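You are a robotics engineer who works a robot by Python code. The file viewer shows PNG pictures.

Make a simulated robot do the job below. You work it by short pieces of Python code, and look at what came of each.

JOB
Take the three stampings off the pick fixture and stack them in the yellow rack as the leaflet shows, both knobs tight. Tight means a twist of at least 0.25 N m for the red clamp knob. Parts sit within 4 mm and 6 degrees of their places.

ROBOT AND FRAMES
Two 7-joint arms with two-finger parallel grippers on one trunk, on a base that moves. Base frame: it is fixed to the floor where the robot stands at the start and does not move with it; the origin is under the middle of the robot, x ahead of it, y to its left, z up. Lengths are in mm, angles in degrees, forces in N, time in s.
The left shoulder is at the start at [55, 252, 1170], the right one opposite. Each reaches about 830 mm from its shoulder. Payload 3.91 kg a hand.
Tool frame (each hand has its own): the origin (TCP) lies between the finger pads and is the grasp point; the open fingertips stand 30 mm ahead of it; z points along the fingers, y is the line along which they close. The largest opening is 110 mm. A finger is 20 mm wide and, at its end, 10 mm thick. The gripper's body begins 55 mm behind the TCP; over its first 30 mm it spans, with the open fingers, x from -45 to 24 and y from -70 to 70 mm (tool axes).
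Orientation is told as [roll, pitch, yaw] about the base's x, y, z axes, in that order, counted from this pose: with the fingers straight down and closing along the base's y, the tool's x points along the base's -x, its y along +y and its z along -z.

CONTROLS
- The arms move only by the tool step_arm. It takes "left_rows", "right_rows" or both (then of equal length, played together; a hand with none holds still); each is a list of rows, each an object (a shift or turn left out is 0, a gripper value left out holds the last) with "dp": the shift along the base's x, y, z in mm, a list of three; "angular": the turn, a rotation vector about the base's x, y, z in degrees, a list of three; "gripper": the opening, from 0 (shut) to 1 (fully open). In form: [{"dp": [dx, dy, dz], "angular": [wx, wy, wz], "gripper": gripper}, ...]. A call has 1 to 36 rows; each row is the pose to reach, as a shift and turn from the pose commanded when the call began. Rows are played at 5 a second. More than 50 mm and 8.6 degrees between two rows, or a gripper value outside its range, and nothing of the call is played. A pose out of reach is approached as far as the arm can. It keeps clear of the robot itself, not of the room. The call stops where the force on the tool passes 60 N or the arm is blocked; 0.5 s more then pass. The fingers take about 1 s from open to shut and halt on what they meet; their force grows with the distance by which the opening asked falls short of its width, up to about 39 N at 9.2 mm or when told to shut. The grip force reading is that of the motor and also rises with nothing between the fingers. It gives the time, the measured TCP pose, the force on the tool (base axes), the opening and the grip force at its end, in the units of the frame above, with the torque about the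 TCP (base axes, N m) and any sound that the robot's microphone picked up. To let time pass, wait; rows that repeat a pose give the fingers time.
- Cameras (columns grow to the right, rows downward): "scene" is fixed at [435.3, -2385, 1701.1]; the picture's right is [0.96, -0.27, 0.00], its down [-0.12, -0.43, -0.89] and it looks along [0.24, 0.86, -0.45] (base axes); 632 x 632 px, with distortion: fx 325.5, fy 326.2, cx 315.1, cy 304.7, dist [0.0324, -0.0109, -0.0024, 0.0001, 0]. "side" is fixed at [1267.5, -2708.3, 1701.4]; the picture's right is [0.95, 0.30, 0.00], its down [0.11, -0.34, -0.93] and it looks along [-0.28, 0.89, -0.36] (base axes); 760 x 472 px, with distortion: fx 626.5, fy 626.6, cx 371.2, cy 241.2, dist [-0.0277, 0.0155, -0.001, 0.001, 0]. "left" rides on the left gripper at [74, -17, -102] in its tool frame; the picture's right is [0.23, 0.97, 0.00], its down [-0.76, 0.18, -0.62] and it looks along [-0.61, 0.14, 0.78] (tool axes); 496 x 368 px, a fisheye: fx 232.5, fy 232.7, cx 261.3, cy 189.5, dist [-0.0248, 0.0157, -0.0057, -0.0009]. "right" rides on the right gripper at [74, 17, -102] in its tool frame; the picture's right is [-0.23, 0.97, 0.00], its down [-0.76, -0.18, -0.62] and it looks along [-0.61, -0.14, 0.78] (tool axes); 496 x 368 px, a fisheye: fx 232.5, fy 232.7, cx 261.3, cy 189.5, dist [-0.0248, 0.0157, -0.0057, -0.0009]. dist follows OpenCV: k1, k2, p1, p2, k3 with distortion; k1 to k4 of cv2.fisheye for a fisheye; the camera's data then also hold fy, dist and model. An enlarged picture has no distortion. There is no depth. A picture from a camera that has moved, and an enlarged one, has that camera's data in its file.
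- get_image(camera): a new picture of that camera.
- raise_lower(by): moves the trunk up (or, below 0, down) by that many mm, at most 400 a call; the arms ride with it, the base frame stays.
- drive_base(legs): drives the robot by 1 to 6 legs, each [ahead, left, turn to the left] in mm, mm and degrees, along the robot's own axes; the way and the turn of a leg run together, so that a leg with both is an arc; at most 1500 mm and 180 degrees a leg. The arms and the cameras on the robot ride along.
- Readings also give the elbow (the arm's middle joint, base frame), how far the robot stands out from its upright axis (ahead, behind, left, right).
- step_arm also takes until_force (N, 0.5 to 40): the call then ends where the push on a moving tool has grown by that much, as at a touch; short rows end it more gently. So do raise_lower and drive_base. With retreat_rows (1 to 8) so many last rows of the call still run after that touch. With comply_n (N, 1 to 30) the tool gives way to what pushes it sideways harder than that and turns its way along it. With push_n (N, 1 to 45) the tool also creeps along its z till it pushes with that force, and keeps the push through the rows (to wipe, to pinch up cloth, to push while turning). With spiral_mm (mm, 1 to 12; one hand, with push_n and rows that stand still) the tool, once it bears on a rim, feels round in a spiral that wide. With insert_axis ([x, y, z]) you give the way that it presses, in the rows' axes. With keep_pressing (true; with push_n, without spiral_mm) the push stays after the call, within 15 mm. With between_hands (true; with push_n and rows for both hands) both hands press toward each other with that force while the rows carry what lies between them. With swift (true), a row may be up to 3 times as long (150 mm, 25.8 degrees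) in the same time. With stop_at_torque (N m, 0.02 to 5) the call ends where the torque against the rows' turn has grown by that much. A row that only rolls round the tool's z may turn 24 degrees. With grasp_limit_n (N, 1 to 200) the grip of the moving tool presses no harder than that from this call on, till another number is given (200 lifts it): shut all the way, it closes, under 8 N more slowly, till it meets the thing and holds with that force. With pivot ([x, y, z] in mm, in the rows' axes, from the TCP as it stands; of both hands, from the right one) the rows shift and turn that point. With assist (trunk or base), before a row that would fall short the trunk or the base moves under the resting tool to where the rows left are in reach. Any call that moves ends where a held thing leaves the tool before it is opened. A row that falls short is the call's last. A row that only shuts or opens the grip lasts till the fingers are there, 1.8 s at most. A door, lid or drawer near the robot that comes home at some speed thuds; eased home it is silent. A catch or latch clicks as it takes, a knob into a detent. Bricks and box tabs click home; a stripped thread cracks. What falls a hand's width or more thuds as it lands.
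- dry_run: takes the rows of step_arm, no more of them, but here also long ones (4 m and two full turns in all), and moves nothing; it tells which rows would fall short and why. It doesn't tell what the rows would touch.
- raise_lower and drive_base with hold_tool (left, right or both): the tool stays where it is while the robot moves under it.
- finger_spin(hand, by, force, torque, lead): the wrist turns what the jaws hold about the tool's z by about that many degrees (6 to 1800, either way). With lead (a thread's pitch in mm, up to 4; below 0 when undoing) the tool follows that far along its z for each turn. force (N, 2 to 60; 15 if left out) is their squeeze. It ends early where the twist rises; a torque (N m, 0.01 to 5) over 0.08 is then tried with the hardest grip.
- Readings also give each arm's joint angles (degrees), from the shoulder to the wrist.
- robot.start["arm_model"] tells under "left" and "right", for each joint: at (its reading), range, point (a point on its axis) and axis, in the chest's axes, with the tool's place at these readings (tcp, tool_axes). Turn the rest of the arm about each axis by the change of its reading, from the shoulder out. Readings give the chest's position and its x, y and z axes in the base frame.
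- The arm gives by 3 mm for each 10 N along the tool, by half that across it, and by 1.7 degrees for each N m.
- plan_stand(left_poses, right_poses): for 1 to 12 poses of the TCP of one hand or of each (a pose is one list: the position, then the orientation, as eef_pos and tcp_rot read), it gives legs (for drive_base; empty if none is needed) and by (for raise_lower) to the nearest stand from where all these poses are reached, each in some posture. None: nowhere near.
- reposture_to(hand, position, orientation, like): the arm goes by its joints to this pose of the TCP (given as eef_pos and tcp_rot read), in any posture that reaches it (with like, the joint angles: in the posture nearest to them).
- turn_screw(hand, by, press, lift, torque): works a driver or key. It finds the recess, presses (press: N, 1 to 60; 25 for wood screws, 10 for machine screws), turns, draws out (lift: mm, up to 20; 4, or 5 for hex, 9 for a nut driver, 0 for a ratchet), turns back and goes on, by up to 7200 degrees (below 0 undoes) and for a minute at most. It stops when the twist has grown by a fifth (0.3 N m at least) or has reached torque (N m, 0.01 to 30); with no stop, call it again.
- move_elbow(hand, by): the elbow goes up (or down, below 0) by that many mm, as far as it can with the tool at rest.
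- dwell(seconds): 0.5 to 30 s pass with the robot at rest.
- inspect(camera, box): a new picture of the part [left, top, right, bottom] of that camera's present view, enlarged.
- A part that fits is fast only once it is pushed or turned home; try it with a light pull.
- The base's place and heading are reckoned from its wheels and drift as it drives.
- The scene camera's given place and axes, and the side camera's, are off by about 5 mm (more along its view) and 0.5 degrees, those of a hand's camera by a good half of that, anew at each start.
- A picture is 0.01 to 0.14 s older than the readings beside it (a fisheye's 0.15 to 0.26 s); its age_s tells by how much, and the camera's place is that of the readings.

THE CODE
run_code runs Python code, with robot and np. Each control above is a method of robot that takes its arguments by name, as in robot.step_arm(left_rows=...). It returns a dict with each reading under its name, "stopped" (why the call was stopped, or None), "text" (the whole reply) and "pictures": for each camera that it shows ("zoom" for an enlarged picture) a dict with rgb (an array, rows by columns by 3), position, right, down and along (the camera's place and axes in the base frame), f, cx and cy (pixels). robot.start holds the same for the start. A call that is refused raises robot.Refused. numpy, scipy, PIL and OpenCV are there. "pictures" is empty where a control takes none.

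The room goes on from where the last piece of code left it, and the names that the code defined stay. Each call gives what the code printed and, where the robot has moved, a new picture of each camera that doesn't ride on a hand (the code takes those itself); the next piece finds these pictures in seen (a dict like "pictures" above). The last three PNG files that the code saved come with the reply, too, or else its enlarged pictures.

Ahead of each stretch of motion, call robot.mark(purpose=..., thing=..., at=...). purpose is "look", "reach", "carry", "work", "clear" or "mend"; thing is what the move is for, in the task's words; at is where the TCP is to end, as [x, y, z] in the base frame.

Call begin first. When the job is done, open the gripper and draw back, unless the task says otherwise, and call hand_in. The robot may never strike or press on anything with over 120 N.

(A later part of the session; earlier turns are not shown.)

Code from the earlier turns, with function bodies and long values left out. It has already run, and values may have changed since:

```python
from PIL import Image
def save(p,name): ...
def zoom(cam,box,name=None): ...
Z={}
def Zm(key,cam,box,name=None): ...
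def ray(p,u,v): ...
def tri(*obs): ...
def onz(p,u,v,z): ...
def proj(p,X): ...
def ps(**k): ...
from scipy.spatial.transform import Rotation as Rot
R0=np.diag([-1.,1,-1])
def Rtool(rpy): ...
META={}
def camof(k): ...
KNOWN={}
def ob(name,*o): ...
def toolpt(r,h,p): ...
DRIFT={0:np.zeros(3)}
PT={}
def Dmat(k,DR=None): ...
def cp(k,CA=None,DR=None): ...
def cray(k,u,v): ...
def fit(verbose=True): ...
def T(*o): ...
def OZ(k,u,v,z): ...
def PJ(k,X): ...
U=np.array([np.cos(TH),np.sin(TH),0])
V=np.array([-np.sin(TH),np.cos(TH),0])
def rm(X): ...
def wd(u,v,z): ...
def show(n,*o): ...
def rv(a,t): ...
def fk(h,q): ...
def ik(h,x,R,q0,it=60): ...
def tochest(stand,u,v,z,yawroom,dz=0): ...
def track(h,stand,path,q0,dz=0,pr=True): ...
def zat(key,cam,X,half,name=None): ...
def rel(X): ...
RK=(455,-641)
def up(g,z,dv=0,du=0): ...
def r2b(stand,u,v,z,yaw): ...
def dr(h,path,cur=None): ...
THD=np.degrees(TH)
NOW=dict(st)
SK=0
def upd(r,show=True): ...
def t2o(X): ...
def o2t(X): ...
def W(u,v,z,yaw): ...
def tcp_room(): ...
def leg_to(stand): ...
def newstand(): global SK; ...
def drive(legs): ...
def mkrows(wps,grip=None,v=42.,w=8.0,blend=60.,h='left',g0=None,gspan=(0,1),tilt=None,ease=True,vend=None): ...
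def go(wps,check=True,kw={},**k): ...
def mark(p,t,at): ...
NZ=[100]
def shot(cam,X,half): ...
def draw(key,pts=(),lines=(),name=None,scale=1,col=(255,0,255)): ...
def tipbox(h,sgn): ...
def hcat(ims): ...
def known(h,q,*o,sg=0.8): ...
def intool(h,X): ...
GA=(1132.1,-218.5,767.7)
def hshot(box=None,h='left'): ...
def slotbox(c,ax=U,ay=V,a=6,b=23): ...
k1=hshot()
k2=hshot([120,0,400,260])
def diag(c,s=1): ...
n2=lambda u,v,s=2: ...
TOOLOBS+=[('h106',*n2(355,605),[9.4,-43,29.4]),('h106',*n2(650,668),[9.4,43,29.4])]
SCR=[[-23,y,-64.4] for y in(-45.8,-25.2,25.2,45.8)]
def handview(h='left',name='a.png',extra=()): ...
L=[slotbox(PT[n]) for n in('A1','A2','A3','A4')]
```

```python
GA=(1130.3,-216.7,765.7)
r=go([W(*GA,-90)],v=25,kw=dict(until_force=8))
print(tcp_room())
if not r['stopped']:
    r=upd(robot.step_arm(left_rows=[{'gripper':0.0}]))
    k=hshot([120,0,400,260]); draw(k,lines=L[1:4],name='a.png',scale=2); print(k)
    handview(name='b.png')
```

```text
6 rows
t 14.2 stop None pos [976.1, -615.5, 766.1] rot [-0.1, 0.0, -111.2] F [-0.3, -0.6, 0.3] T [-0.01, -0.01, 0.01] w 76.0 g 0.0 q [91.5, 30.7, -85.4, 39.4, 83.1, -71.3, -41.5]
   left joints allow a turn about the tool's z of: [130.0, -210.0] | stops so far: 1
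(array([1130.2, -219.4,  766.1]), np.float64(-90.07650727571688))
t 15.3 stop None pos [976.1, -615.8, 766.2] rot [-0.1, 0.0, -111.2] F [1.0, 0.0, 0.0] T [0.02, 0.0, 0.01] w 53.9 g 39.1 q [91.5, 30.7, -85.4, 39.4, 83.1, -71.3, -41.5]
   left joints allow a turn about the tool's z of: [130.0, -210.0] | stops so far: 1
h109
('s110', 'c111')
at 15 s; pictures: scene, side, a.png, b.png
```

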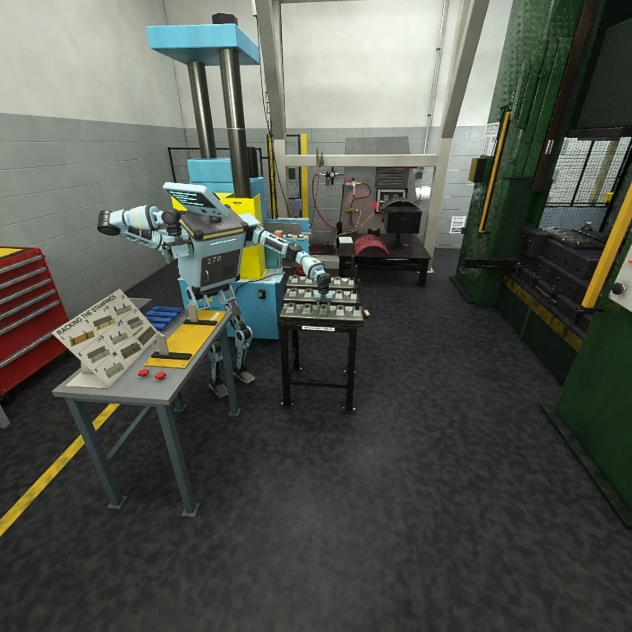

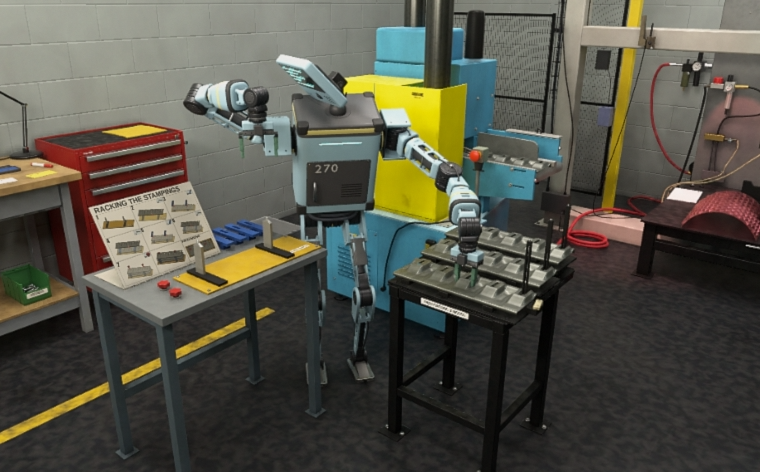

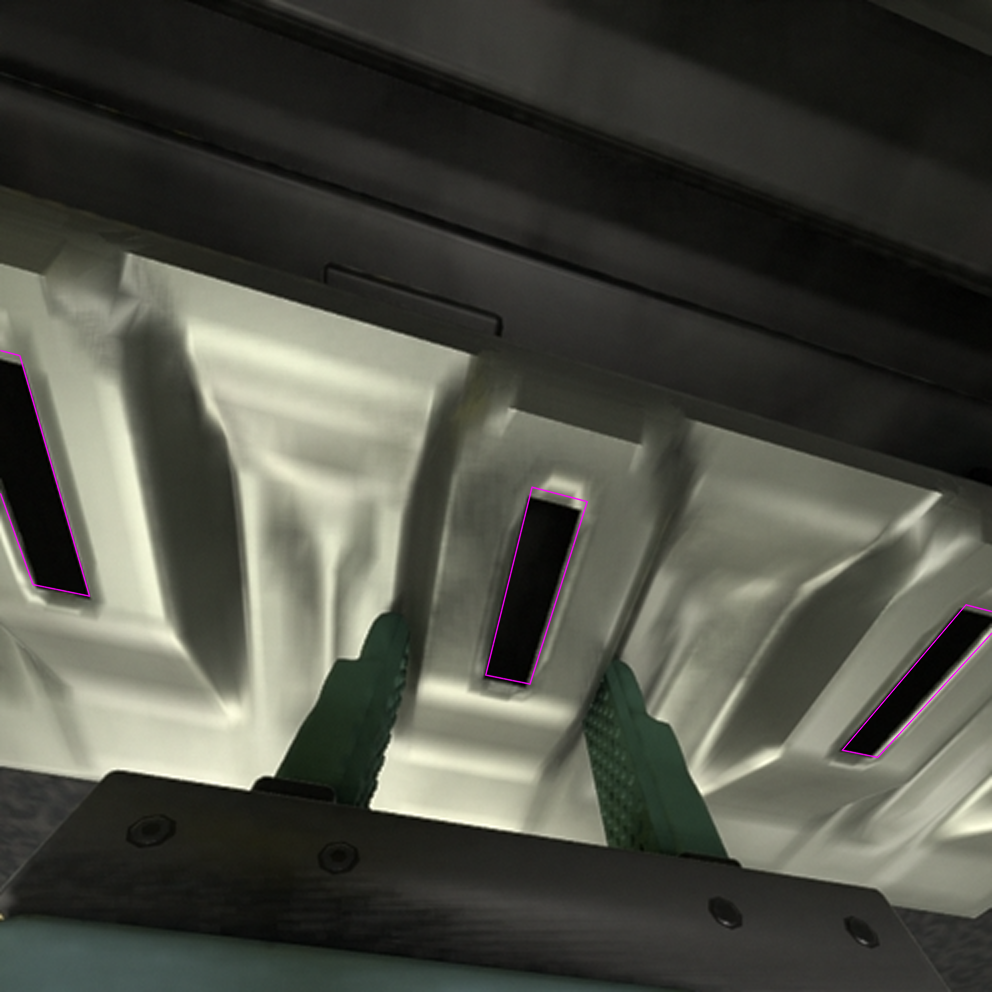

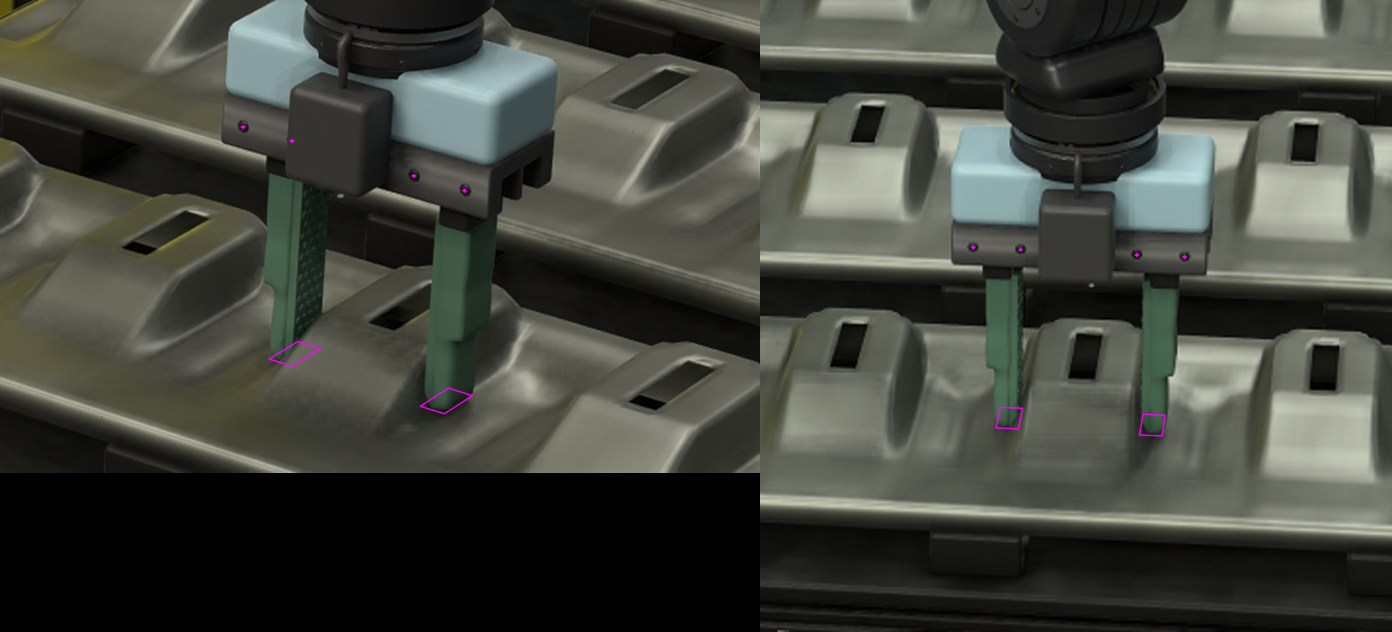

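```python
(p,yw)=tcp_room()
mark('carry','first stamping',W(*RK,840,0))
r=go([W(p[0],p[1],p[2]+42,yw)],v=16)
k=hshot([120,0,400,260]); dz=np.array([0,0,r['left_eef_pos'][2]-p[2]]); draw(k,lines=[np.array(l)+dz for l in L[1:4]],name='a.png',scale=2); print(k)
X=o2t(NOW['left_eef_pos']); ks=(shot('side',X,85),shot('scene',X,48)); print(ks)
Image.fromarray(hcat([draw(k,lines=[np.array(l)+dz for l in L]) for k in ks])).save('b.png')
```

```text
5 rows
t 16.8 stop None pos [976.9, -616.4, 811.3] rot [-0.1, -0.1, -111.1] F [-0.2, 0.8, -7.4] T [-0.06, -0.01, 0.0] w 53.9 g 38.8 q [95.3, 34.7, -86.3, 47.2, 83.6, -75.0, -37.8]
   left joints allow a turn about the tool's z of: [130.0, -210.0] | stops so far: 1
h112
('s113', 'c114')
at 17 s; pictures: scene, side, a.png, b.png
```

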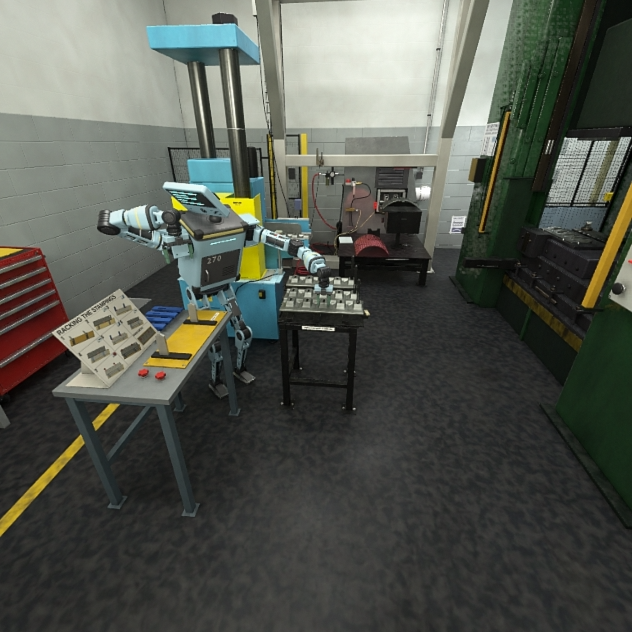

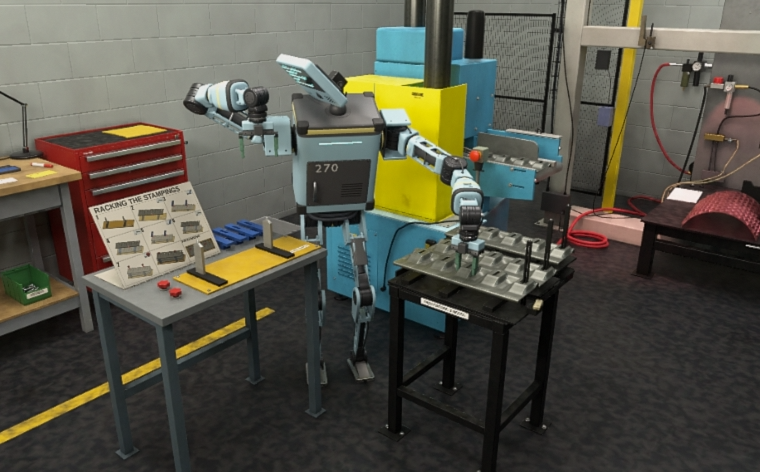

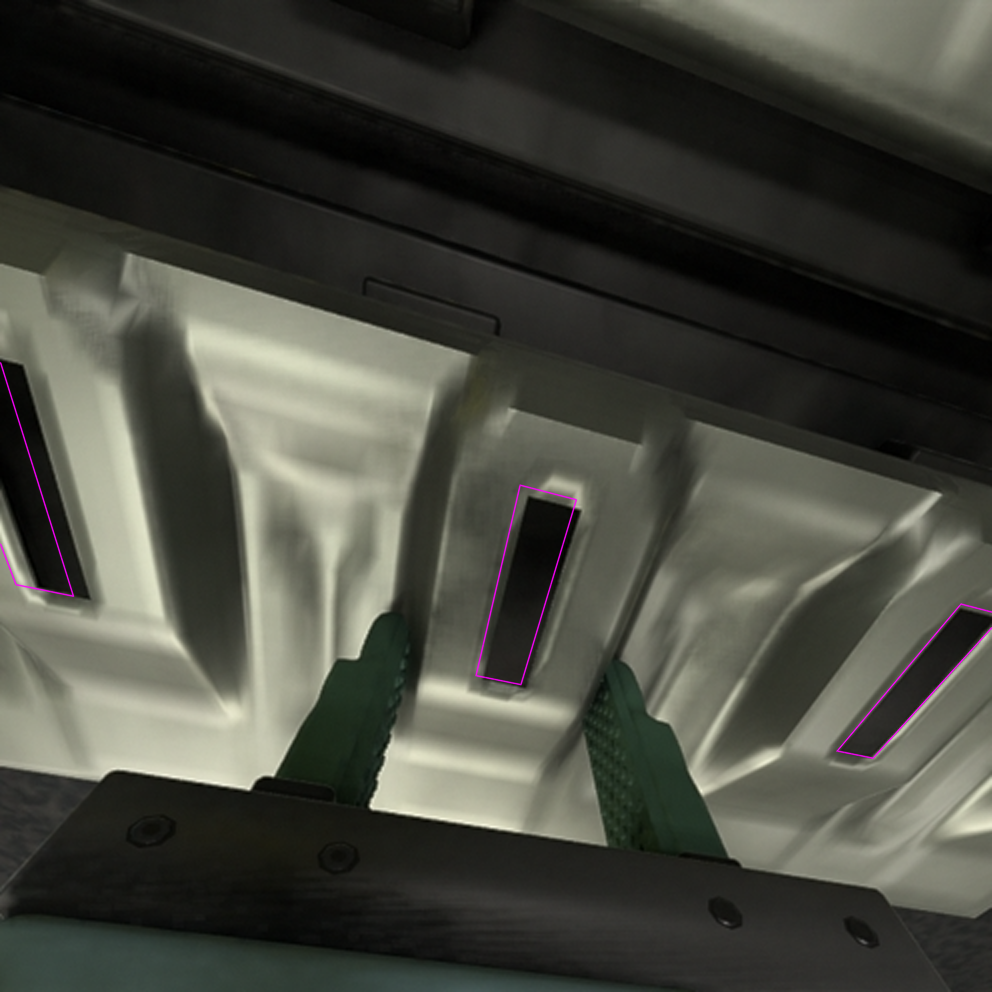

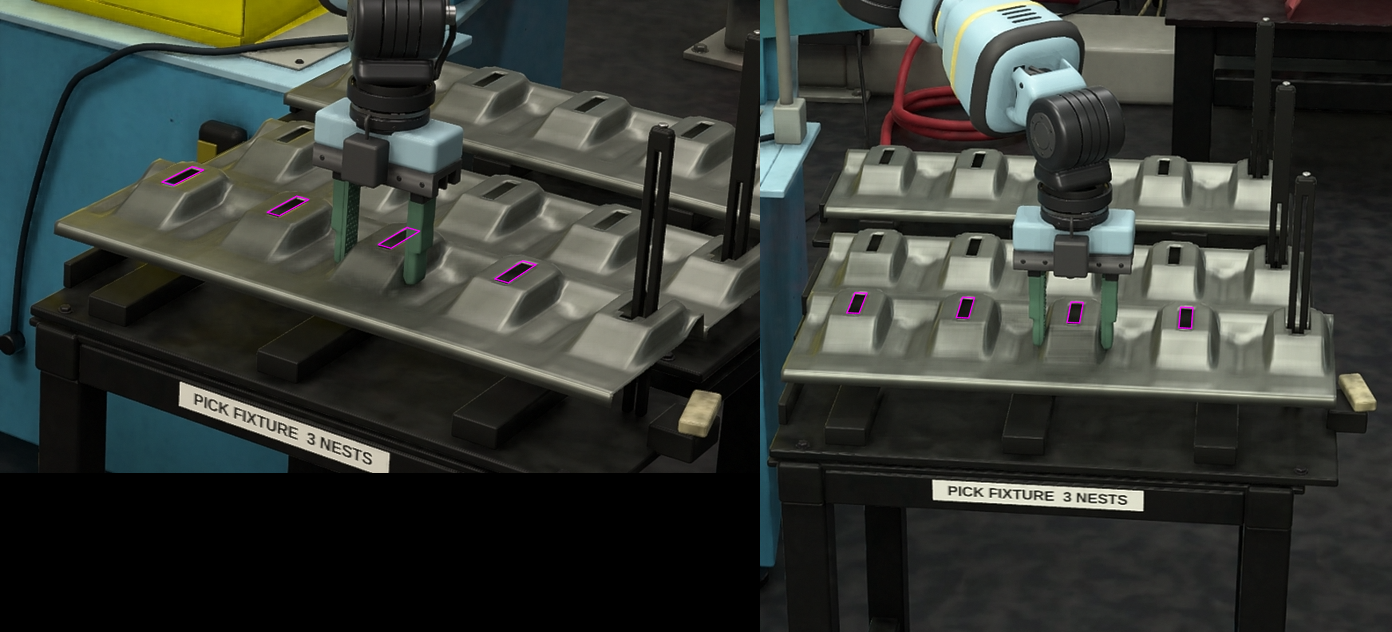

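```python
G0={'left_eef_pos':[976.1,-615.8,766.2],'left_tcp_rot':[-0.1,0.0,-111.2]}
SLT=[Rtool(G0['left_tcp_rot']).T@(t2o(PT[n])-np.array(G0['left_eef_pos'])) for n in('A1','A2','A3','A4')]; print(SLT)
TS=(330,-135,-105)
def base_room():
    x,y,hd=NOW['robot x, y, heading']; p=rm(o2t([x,y,0])); return (p[0],p[1],hd+DRIFT[SK][2]-THD)
def same_rel(stand,u,v,z,yaw):
    x,y,z,yr=r2b(stand,u,v,z,yaw); a,b,hd=base_room(); p=rv([0,0,1],np.radians(hd))@np.array([x,y,z]); return (p[0]+a,p[1]+b,z,yr+hd)
POSTS=[(1344,-180.5,949),(1326,33,963),(1305,247,980)]
def sweep(rows):
    p0=np.array(NOW['left_eef_pos']); Rc=Rtool(NOW['left_tcp_rot'])
    for row in rows:
        R=Rot.from_rotvec(row['angular'],degrees=True).as_matrix()@Rc; p=p0+row['dp']; out=[]
        for P in POSTS:
            q=R.T@(t2o(wd(*P))-p); d=np.hypot(max(q[0]-72,-81-q[0],0),max(q[1]-249,-267-q[1],0))-11
            out.append((round(d),round(q[2]-40),round(q[1]-SLT[2][1]-214.3)))
        print(rm(o2t(p)),out)
p,yw=tcp_room(); F=same_rel(TS,457.2,-640.5,1000,0); print(F)
wps=[W(p[0],p[1]-68,p[2]+30,yw),W(1050,-295,940,-72),W(*F)]
rows=mkrows(wps,blend=[12,70],v=38,w=7.5); sweep(rows); print(robot.dry_run(left_rows=rows)['text'])
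```

```text
[array([  29.3, -214. ,   12.6]), array([  30. , -107.1,   12.5]), array([30.4,  0. , 12.6]), array([ 29.6, 107.2,  12.4])]
(np.float64(916.4915734327808), np.float64(-207.3169302020591), np.float64(1000.0), np.float64(65.62349272428312))
[1131.2 -231.4  816.3] [(-11, -173, -2), (181, -187, -20), (395, -205, -41)]
[1131.2 -254.1  826.4] [(-10, -163, -2), (204, -177, -20), (418, -195, -41)]
[1128.9 -286.5  843.4] [(21, -146, 2), (234, -160, -14), (449, -178, -33)]
[1105.8 -290.2  872.2] [(3, -117, 33), (217, -132, 36), (432, -149, 37)]
[1082.2 -292.2  900.9] [(18, -89, 64), (197, -103, 87), (410, -120, 107)]
[1059.4 -292.4  926.7] [(45, -63, 91), (177, -77, 139), (385, -94, 185)]
[1044.7 -289.9  940.7] [(57, -49, 103), (164, -63, 178), (360, -80, 250)]
[1035.8 -285.7  946.4] [(56, -43, 102), (161, -57, 202), (341, -75, 299)]
[1028.7 -281.   949.6] [(61, -40, 92), (170, -54, 215), (328, -71, 337)]
[1021.6 -276.3  952.8] [(89, -36, 75), (174, -51, 219), (325, -68, 363)]
[1014.4 -271.6  956. ] [(125, -33, 51), (169, -47, 214), (331, -65, 377)]
[1007.3 -266.9  959.2] [(165, -30, 20), (165, -44, 200), (334, -61, 379)]
[1000.1 -262.3  962.4] [(201, -27, -17), (175, -41, 177), (325, -58, 370)]
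[ 993.  -257.6  965.6] [(232, -23, -59), (197, -37, 145), (320, -55, 348)]
[ 985.9 -252.9  968.8] [(257, -20, -106), (228, -34, 105), (326, -51, 316)]
[ 978.7 -248.2  972. ] [(275, -17, -156), (263, -31, 58), (340, -48, 272)]
[ 971.6 -243.5  975.3] [(286, -14, -209), (301, -28, 4), (362, -45, 219)]
[ 964.4 -238.8  978.5] [(289, -10, -264), (331, -24, -54), (390, -41, 157)]
[ 957.3 -234.1  981.7] [(284, -7, -320), (353, -21, -117), (422, -38, 88)]
[ 950.2 -229.4  984.9] [(271, -4, -375), (365, -18, -182), (457, -35, 12)]
[ 943.  -224.7  988.1] [(250, -1, -428), (368, -15, -249), (484, -32, -68)]
[ 935.9 -220.   991.3] [(222, 2, -478), (362, -12, -316), (500, -29, -152)]
[ 928.7 -215.4  994.5] [(191, 6, -525), (345, -8, -382), (504, -25, -237)]
[ 922.6 -211.3  997.3] [(168, 8, -561), (324, -6, -437), (497, -23, -309)]
[ 918.5 -208.7  999.1] [(157, 10, -583), (306, -4, -471), (488, -21, -357)]
[ 916.5 -207.3 1000. ] [(153, 11, -593), (296, -3, -488), (482, -20, -381)]
every row is in reach
at 17 s; pictures: scene, side
```

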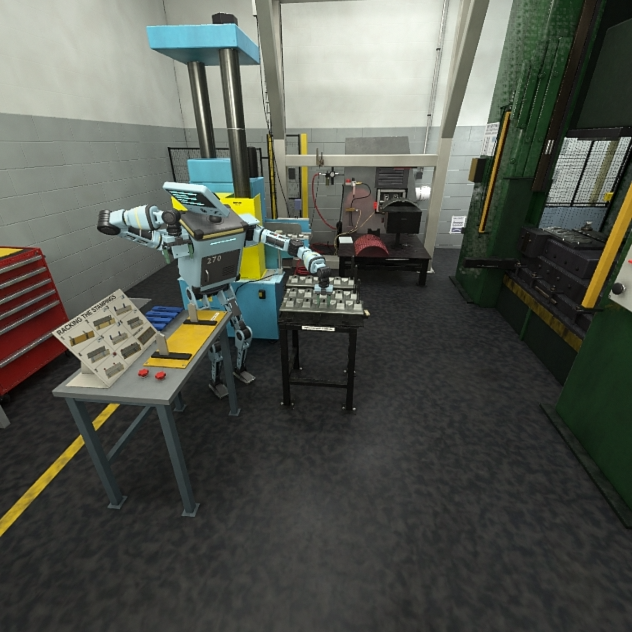

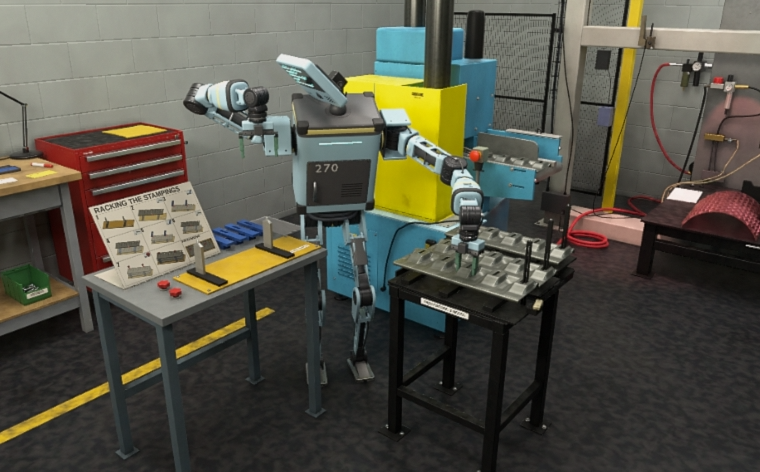

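```python
wps=[W(p[0],p[1]-76,p[2]+34,yw),W(1055,-300,925,-86),W(*F)]
rows=mkrows(wps,blend=[15,50],v=38,w=7.5)
first={'dp':(np.array(rows[0]['dp'])*0.4).tolist(),'angular':[0,0,0]}; rows=[first]+rows
sweep(rows[:10]); t=robot.dry_run(left_rows=rows)['text']; print(t)
if 'every row' in t:
    r=upd(robot.step_arm(left_rows=rows))
    k=hshot([120,0,400,260]); draw(k,lines=[slotbox(o2t(toolpt(NOW,'left',s)),*( (Dmat(SK)[0]@Rtool(NOW['left_tcp_rot'])).T[[1,0]])) for s in SLT[1:]],name='a.png',scale=2)
```

```text
[1131.3 -224.6  813.4] [(-11, -176, -2), (174, -190, -20), (388, -208, -41)]
[1131.3 -231.5  816.5] [(-11, -173, -2), (181, -187, -20), (395, -205, -41)]
[1131.3 -254.6  826.8] [(-9, -163, -2), (204, -177, -20), (418, -194, -41)]
[1130.5 -288.9  842.9] [(25, -147, -1), (238, -161, -19), (452, -178, -39)]
[1107.6 -297.2  870. ] [(28, -120, 24), (242, -134, 11), (457, -151, -5)]
[1081.3 -298.5  897.4] [(27, -92, 54), (236, -106, 46), (451, -124, 35)]
[1055.4 -297.3  922.7] [(42, -67, 88), (216, -81, 99), (428, -98, 108)]
[1044.6 -293.   930.6] [(59, -59, 104), (189, -73, 143), (395, -90, 180)]
[1037.7 -288.5  934.3] [(64, -55, 110), (170, -69, 176), (367, -87, 240)]
[1030.9 -283.9  938.1] [(62, -51, 108), (163, -66, 200), (345, -83, 291)]
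every row is in reach
t 23.0 stop None pos [780.4, -526.7, 997.5] rot [0.4, 0.0, 44.4] F [-0.5, -0.5, -7.4] T [0.04, -0.07, 0.05] w 53.9 g 39.0 q [106.5, 53.7, -78.8, 114.0, 89.1, -97.0, 164.7]
   left joints allow a turn about the tool's z of: [330.0, 0.0] | stops so far: 1
at 23 s; pictures: scene, side, a.png
```

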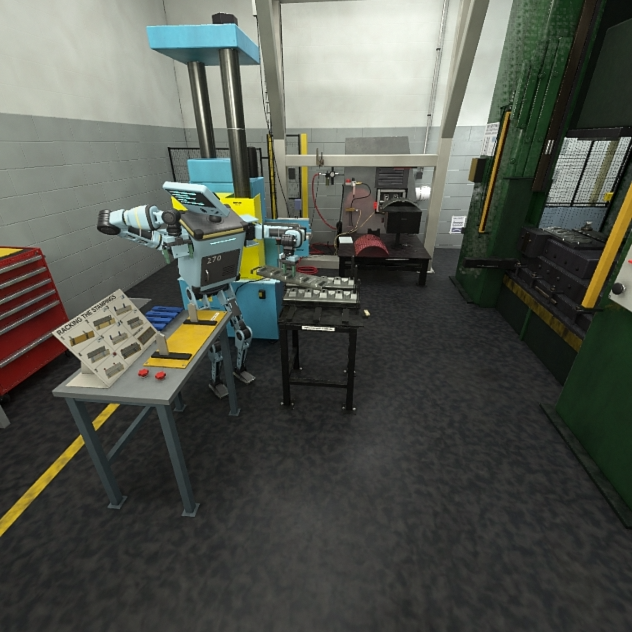

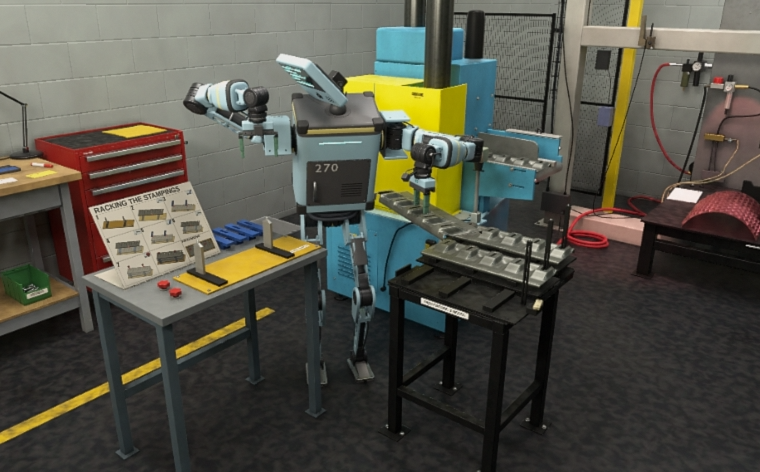

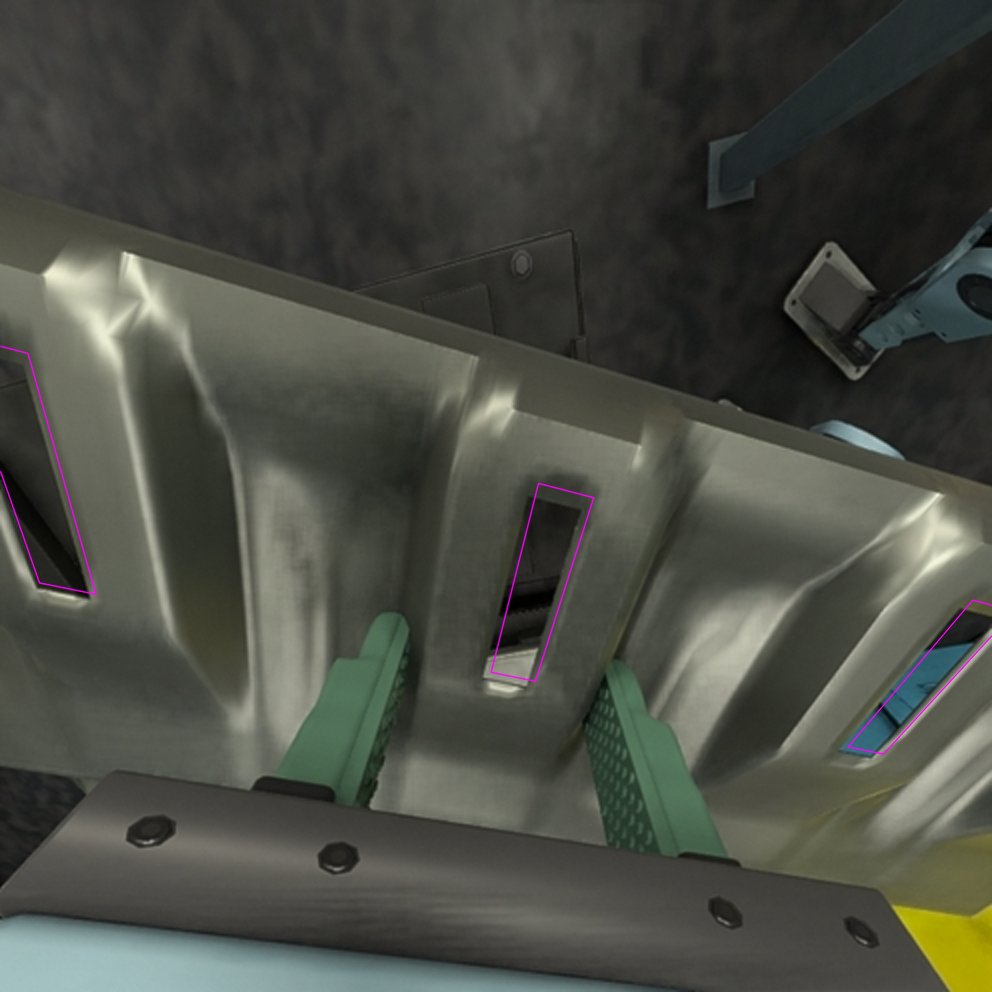

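```python
print(Z[k]['position'], toolpt(NOW,'left',[74,-17,-102]))
rr=robot.inspect(camera='left',box=[120,0,400,260]); print([kk for kk in rr if kk!='pictures'], rr.get('left_eef_pos'))
def legs_via(stands):
    x,y,hd=NOW['robot x, y, heading']; out=[]
    for s in stands:
        P=t2o(wd(s[0],s[1],0)); H=s[2]+THD-DRIFT[SK][2]
        d=rv([0,0,1],np.radians(hd)).T@(P-np.array([x,y,0])); th=np.radians((H-hd+180)%360-180)
        k=1 if abs(th)<1e-4 else (th/2)/np.sin(th/2); a=k*(rv([0,0,1],-th/2)@d)
        out.append([float(a[0]),float(a[1]),float(np.degrees(th))]); x,y,hd=P[0],P[1],H
    return out
def legpath(legs):
    a,b,hd=base_room(); p=np.array([a,b]); pts=[]
    for l in legs:
        for i in range(10):
            h=np.radians(hd+l[2]/20); p=p+np.array([[np.cos(h),-np.sin(h)],[np.sin(h),np.cos(h)]])@np.array(l[:2])/10; hd+=l[2]/10; pts.append(p)
    pts=np.array(pts); return {n:round(float(np.linalg.norm(pts-c,axis=1).min()),1) for n,c in(('legF',(508,-385)),('legB',(152,-385)),('fixF',(860,-274)),('fixB',(866,104)))}
print(base_room()); lg=legs_via([(365,-112,-70),TS]); print(lg,legpath(lg))
r=drive(lg)
```

```text
[ 741.5 -590.7 1099.9] [ 739.9 -591.1 1099.4]
['stopped', 'text', '1.08 times; it has an f, cx and cy of its own'] None
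(np.float64(403.5560161918864), np.float64(-114.54191137709142), np.float64(-39.376507275716875))
[[-24.652982866813517, -30.35316049889027, -30.62349272428313], [21.788627368095305, -36.53534805833177, -35.0]] {'legF': 290.7, 'legB': 306.9, 'fixF': 486.9, 'fixB': 515.3}
t 26.9 stop None pos [185.8, -762.9, 997.5] rot [0.3, 0.1, -22.9] F [0.4, 0.0, -6.5] T [-0.02, -0.09, -0.03] w 53.9 g 38.9 q [106.4, 53.9, -78.7, 114.2, 89.1, -96.8, 164.7]
   stops so far: 1
stand 2 [258.7, -246.7, -127.7] room [ 328.1 -133.9    0. ] -106.57650727571688 chest [239.3, -278.6, 1178.7]
at 27 s; pictures: scene, side, 109_zoom.png
```

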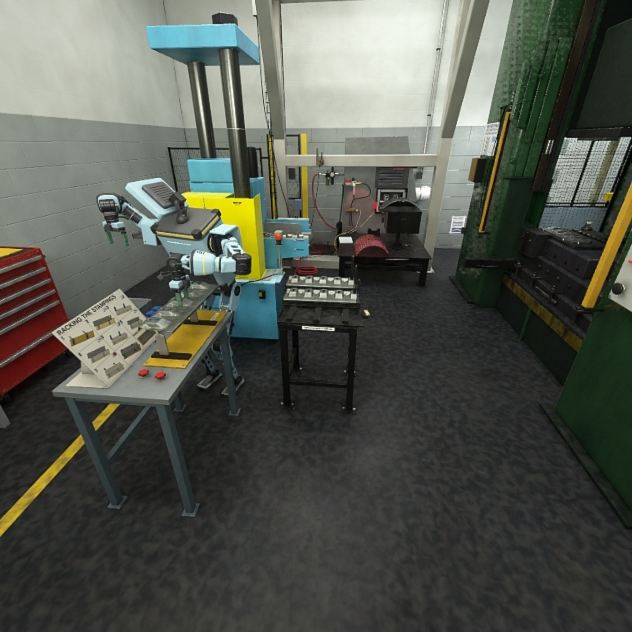

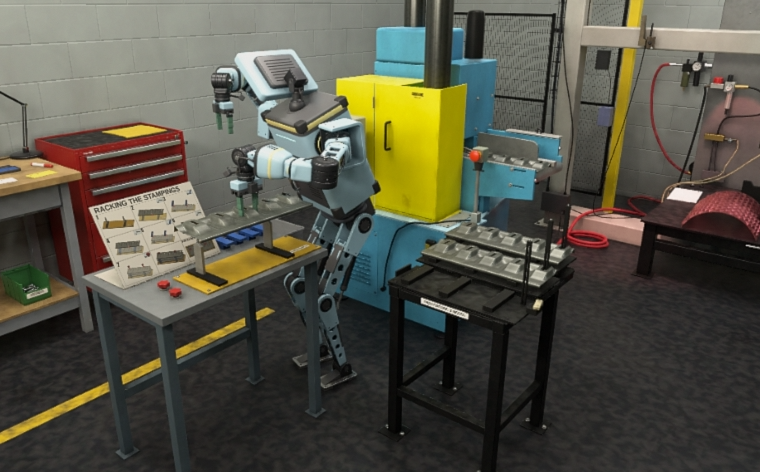

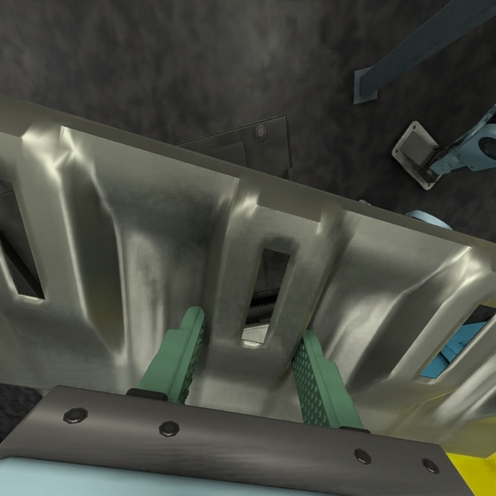

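```python
hk=[k for k in META if META[k][0]=='left']
for k in hk:
    _,s,t,Rt=META[k]; A=np.stack([Z[k]['right'],Z[k]['down'],Z[k]['along']],1); print(k,Rt.T@(Z[k]['position']-t),np.round((Rt.T@A).T,3).tolist())
AN=np.mean([META[k][3].T@np.stack([Z[k]['right'],Z[k]['down'],Z[k]['along']],1) for k in hk],0); uu,_,vv=np.linalg.svd(AN); AN=uu@vv
PN=np.array([74.,-17,-102])
def pose_from(p):
    A=np.stack([p['right'],p['down'],p['along']],1); uu,_,vv=np.linalg.svd(A@AN.T); Rt=uu@vv
    return np.array(p['position'])-Rt@PN, Rt
def sync():
    t,Rt=pose_from(robot.get_image(camera='left')['pictures']['left'])
    NOW['left_eef_pos']=t.tolist(); NOW['left_tcp_rot']=Rot.from_matrix(Rt@R0.T).as_euler('xyz',degrees=True).tolist()
    return t
print('reading',NOW['left_eef_pos'],NOW['left_tcp_rot']); sync(); print('cam',np.round(NOW['left_eef_pos'],2),np.round(NOW['left_tcp_rot'],2).tolist())
sync(); print('cam',np.round(NOW['left_eef_pos'],2))
x,R,P,A=fk('left',NOW['left_joint angles']); print('fk',np.array(NOW['chest axes']).T@x+NOW['chest position'])
def held(q): return o2t(toolpt(NOW,'left',q))
def heldslots():
    ax=(Dmat(SK)[0]@Rtool(NOW['left_tcp_rot'])).T; return [slotbox(held(s),ax[1],ax[0]) for s in SLT]
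def slotview(names=('a.png','b.png'),idx=(0,3),dz=-25):
    out=[]
    for i,n in zip(idx,names):
        X=held(SLT[i])+[0,0,dz]; ks=(shot('side',X,32),shot('scene',X,22)); out.append(ks)
        Image.fromarray(hcat([draw(k,pts=[PT['stud1'],PT['stud2']],lines=heldslots()) for k in ks])).save(n)
    print(out); return out
slotview(); handview(name='c.png')
```

```text
L [  72.6  -17.  -100.3] [[0.226, 0.974, 0.001], [-0.76, 0.177, -0.625], [-0.609, 0.14, 0.781]]
l1 [  72.6  -17.  -100.3] [[0.226, 0.974, 0.001], [-0.76, 0.177, -0.625], [-0.609, 0.14, 0.781]]
h105 [  72.4  -16.2 -103.2] [[0.227, 0.974, -0.001], [-0.762, 0.177, -0.623], [-0.606, 0.142, 0.782]]
h106 [  72.4  -16.2 -103.2] [[0.227, 0.974, -0.001], [-0.762, 0.177, -0.623], [-0.606, 0.142, 0.782]]
h109 [  73.7  -16.7 -102. ] [[0.23, 0.973, -0.001], [-0.76, 0.179, -0.625], [-0.608, 0.144, 0.781]]
h112 [  73.8  -15.1 -100.7] [[0.227, 0.974, -0.002], [-0.761, 0.176, -0.624], [-0.607, 0.143, 0.782]]
h115 [  72.6  -17.8 -102.5] [[0.226, 0.974, -0.001], [-0.762, 0.176, -0.623], [-0.607, 0.142, 0.782]]
reading [185.8, -762.9, 997.5] [0.3, 0.1, -22.9]
cam [ 186.2 -762.8  996.6] [0.28, 0.34, -22.84]
cam [ 186.2 -762.8  996.6]
fk [ 185.  -762.8  997.1]
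[('s116', 'c117'), ('s118', 'c119')]
('s120', 'c121')
at 27 s; pictures: a.png, b.png, c.png
```

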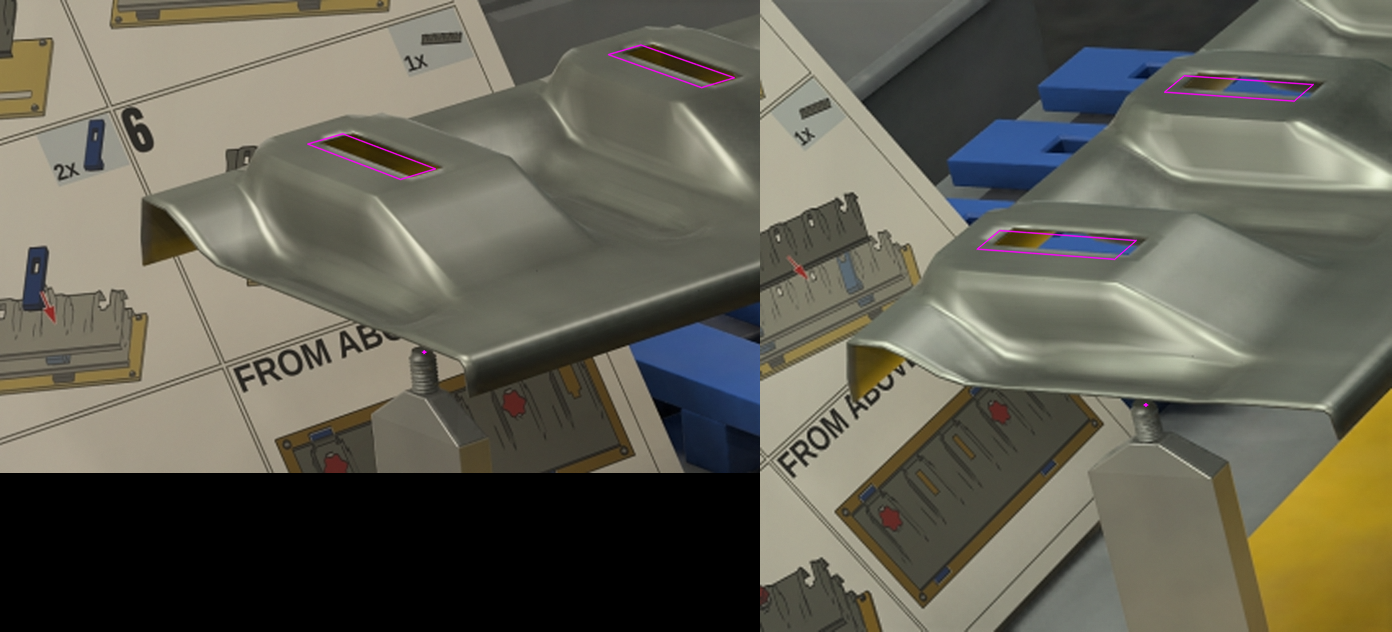

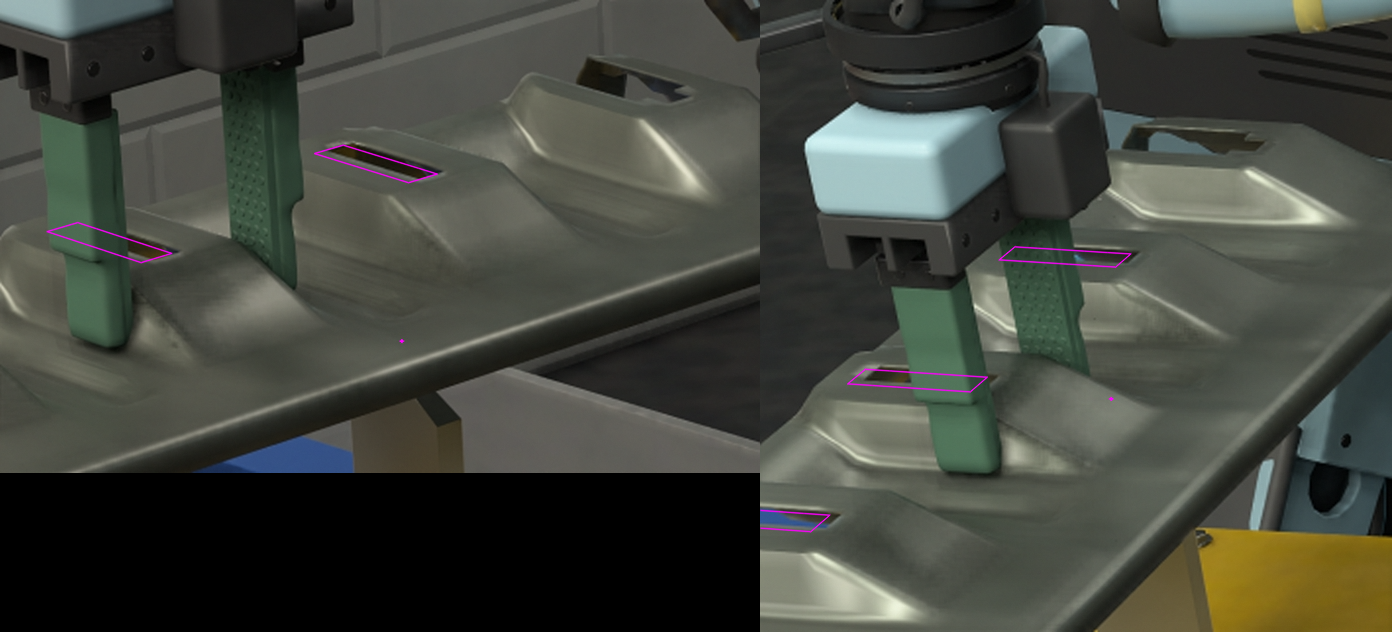

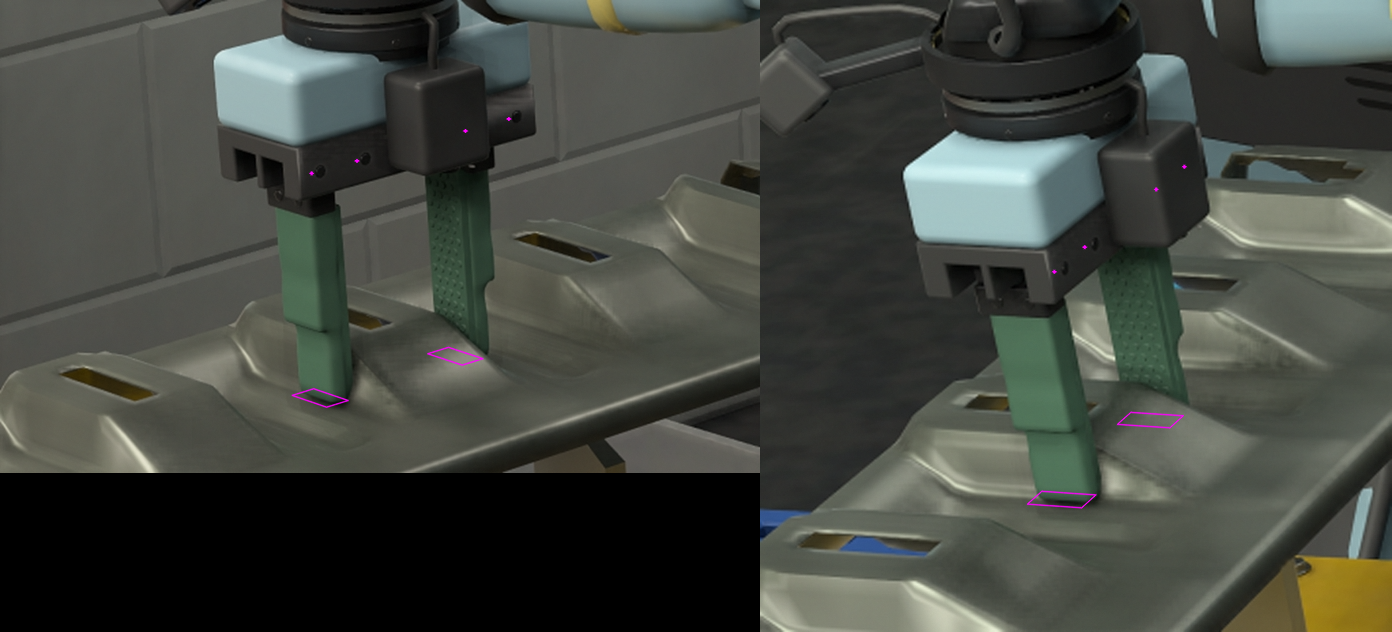

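```python
old=META['h105']
for k in hk: META[k]=('left',META[k][1],*pose_from(Z[k]))
# earlier known points: re-express with the camera-derived pose
def redo(n,k,q): KNOWN[n]=(KNOWN[n][0],META[k][2]+META[k][3]@np.array(q,float),0.6)
redo('fL','L',[0,-65,30]); redo('fL2','L',[0,55,30]); redo('k5','h105',SCR[0]); redo('k6','h105',SCR[2]); redo('k7','h105',SCR[3])
known('left',SCR[0],('s120',319,172),('c121',302,269)); known('left',SCR[1],('s120',364,159),('c121',333,244)); known('left',SCR[3],('s120',516,117))
ob('A3',('h109',*diag([(529,497),(581,510),(527,686),(486,678)],2)))
ob('stud1',('s116',424,351.5),('c117',385.5,404))
fit()
SLT=[META['h109'][3].T@(Dmat(1)[0].T@(PT[n]-Dmat(1)[1])-META['h109'][2]) for n in('A1','A2','A3','A4')]; print(SLT)
for n in ('stud1','stud2'): print(n,rm(PT[n]))
print([rm(held(s)) for s in SLT])
for ks,n in ((('s116','c117'),'a.png'),(('s118','c119'),'b.png')):
    Image.fromarray(hcat([draw(k,pts=[PT['stud1'],PT['stud2']],lines=heldslots()) for k in ks])).save(n)
k=hshot([120,0,400,260]); draw(k,lines=heldslots()[1:],name='c.png',scale=2); print(k)
```

```text
side [-1.53, -0.13, 3.73, -0.04, 0.4, -0.15]
scene [0.6, 0.26, 3.06, 0.42, -0.44, -0.14]
left [-0.04, 0.56, 0.28, 0.07, -0.08, -0.11]
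right [0.82, -0.89, 0.05, 0.1, 0.1, 0.09]
drift {0: [0.0, 0.0, 0.0], 1: [-0.67, 1.69, -0.2], 2: [0.71, 3.58, -0.1]}
worst [('A3', 'h106', np.float64(1.8)), ('sp3c', 'c6', np.float64(1.8)), ('sp3c', 's6', np.float64(1.4)), ('stud1', 's4', np.float64(1.2)), ('[9.4, 43, 29.4]', 'h106', np.float64(1.2)), ('A3', 'h109', np.float64(1.1)), ('estop', 'c10', np.float64(0.9)), ('postA', 'c2', np.float64(0.9))]
[array([  28.5, -213.4,   11.5]), array([  29. , -106.6,   11.5]), array([28.4,  0.4, 11.3]), array([ 28.3, 107.4,  11.5])]
stud1 [ 427.9 -854.8  925.9]
stud2 [ 428.4 -533.4  926. ]
[array([ 414.4, -852.1,  984.2]), array([ 417. , -745.3,  984.8]), array([ 420.6, -638.4,  985.5]), array([ 423.8, -531.4,  985.9])]
h122
at 27 s; pictures: a.png, b.png, c.png
```

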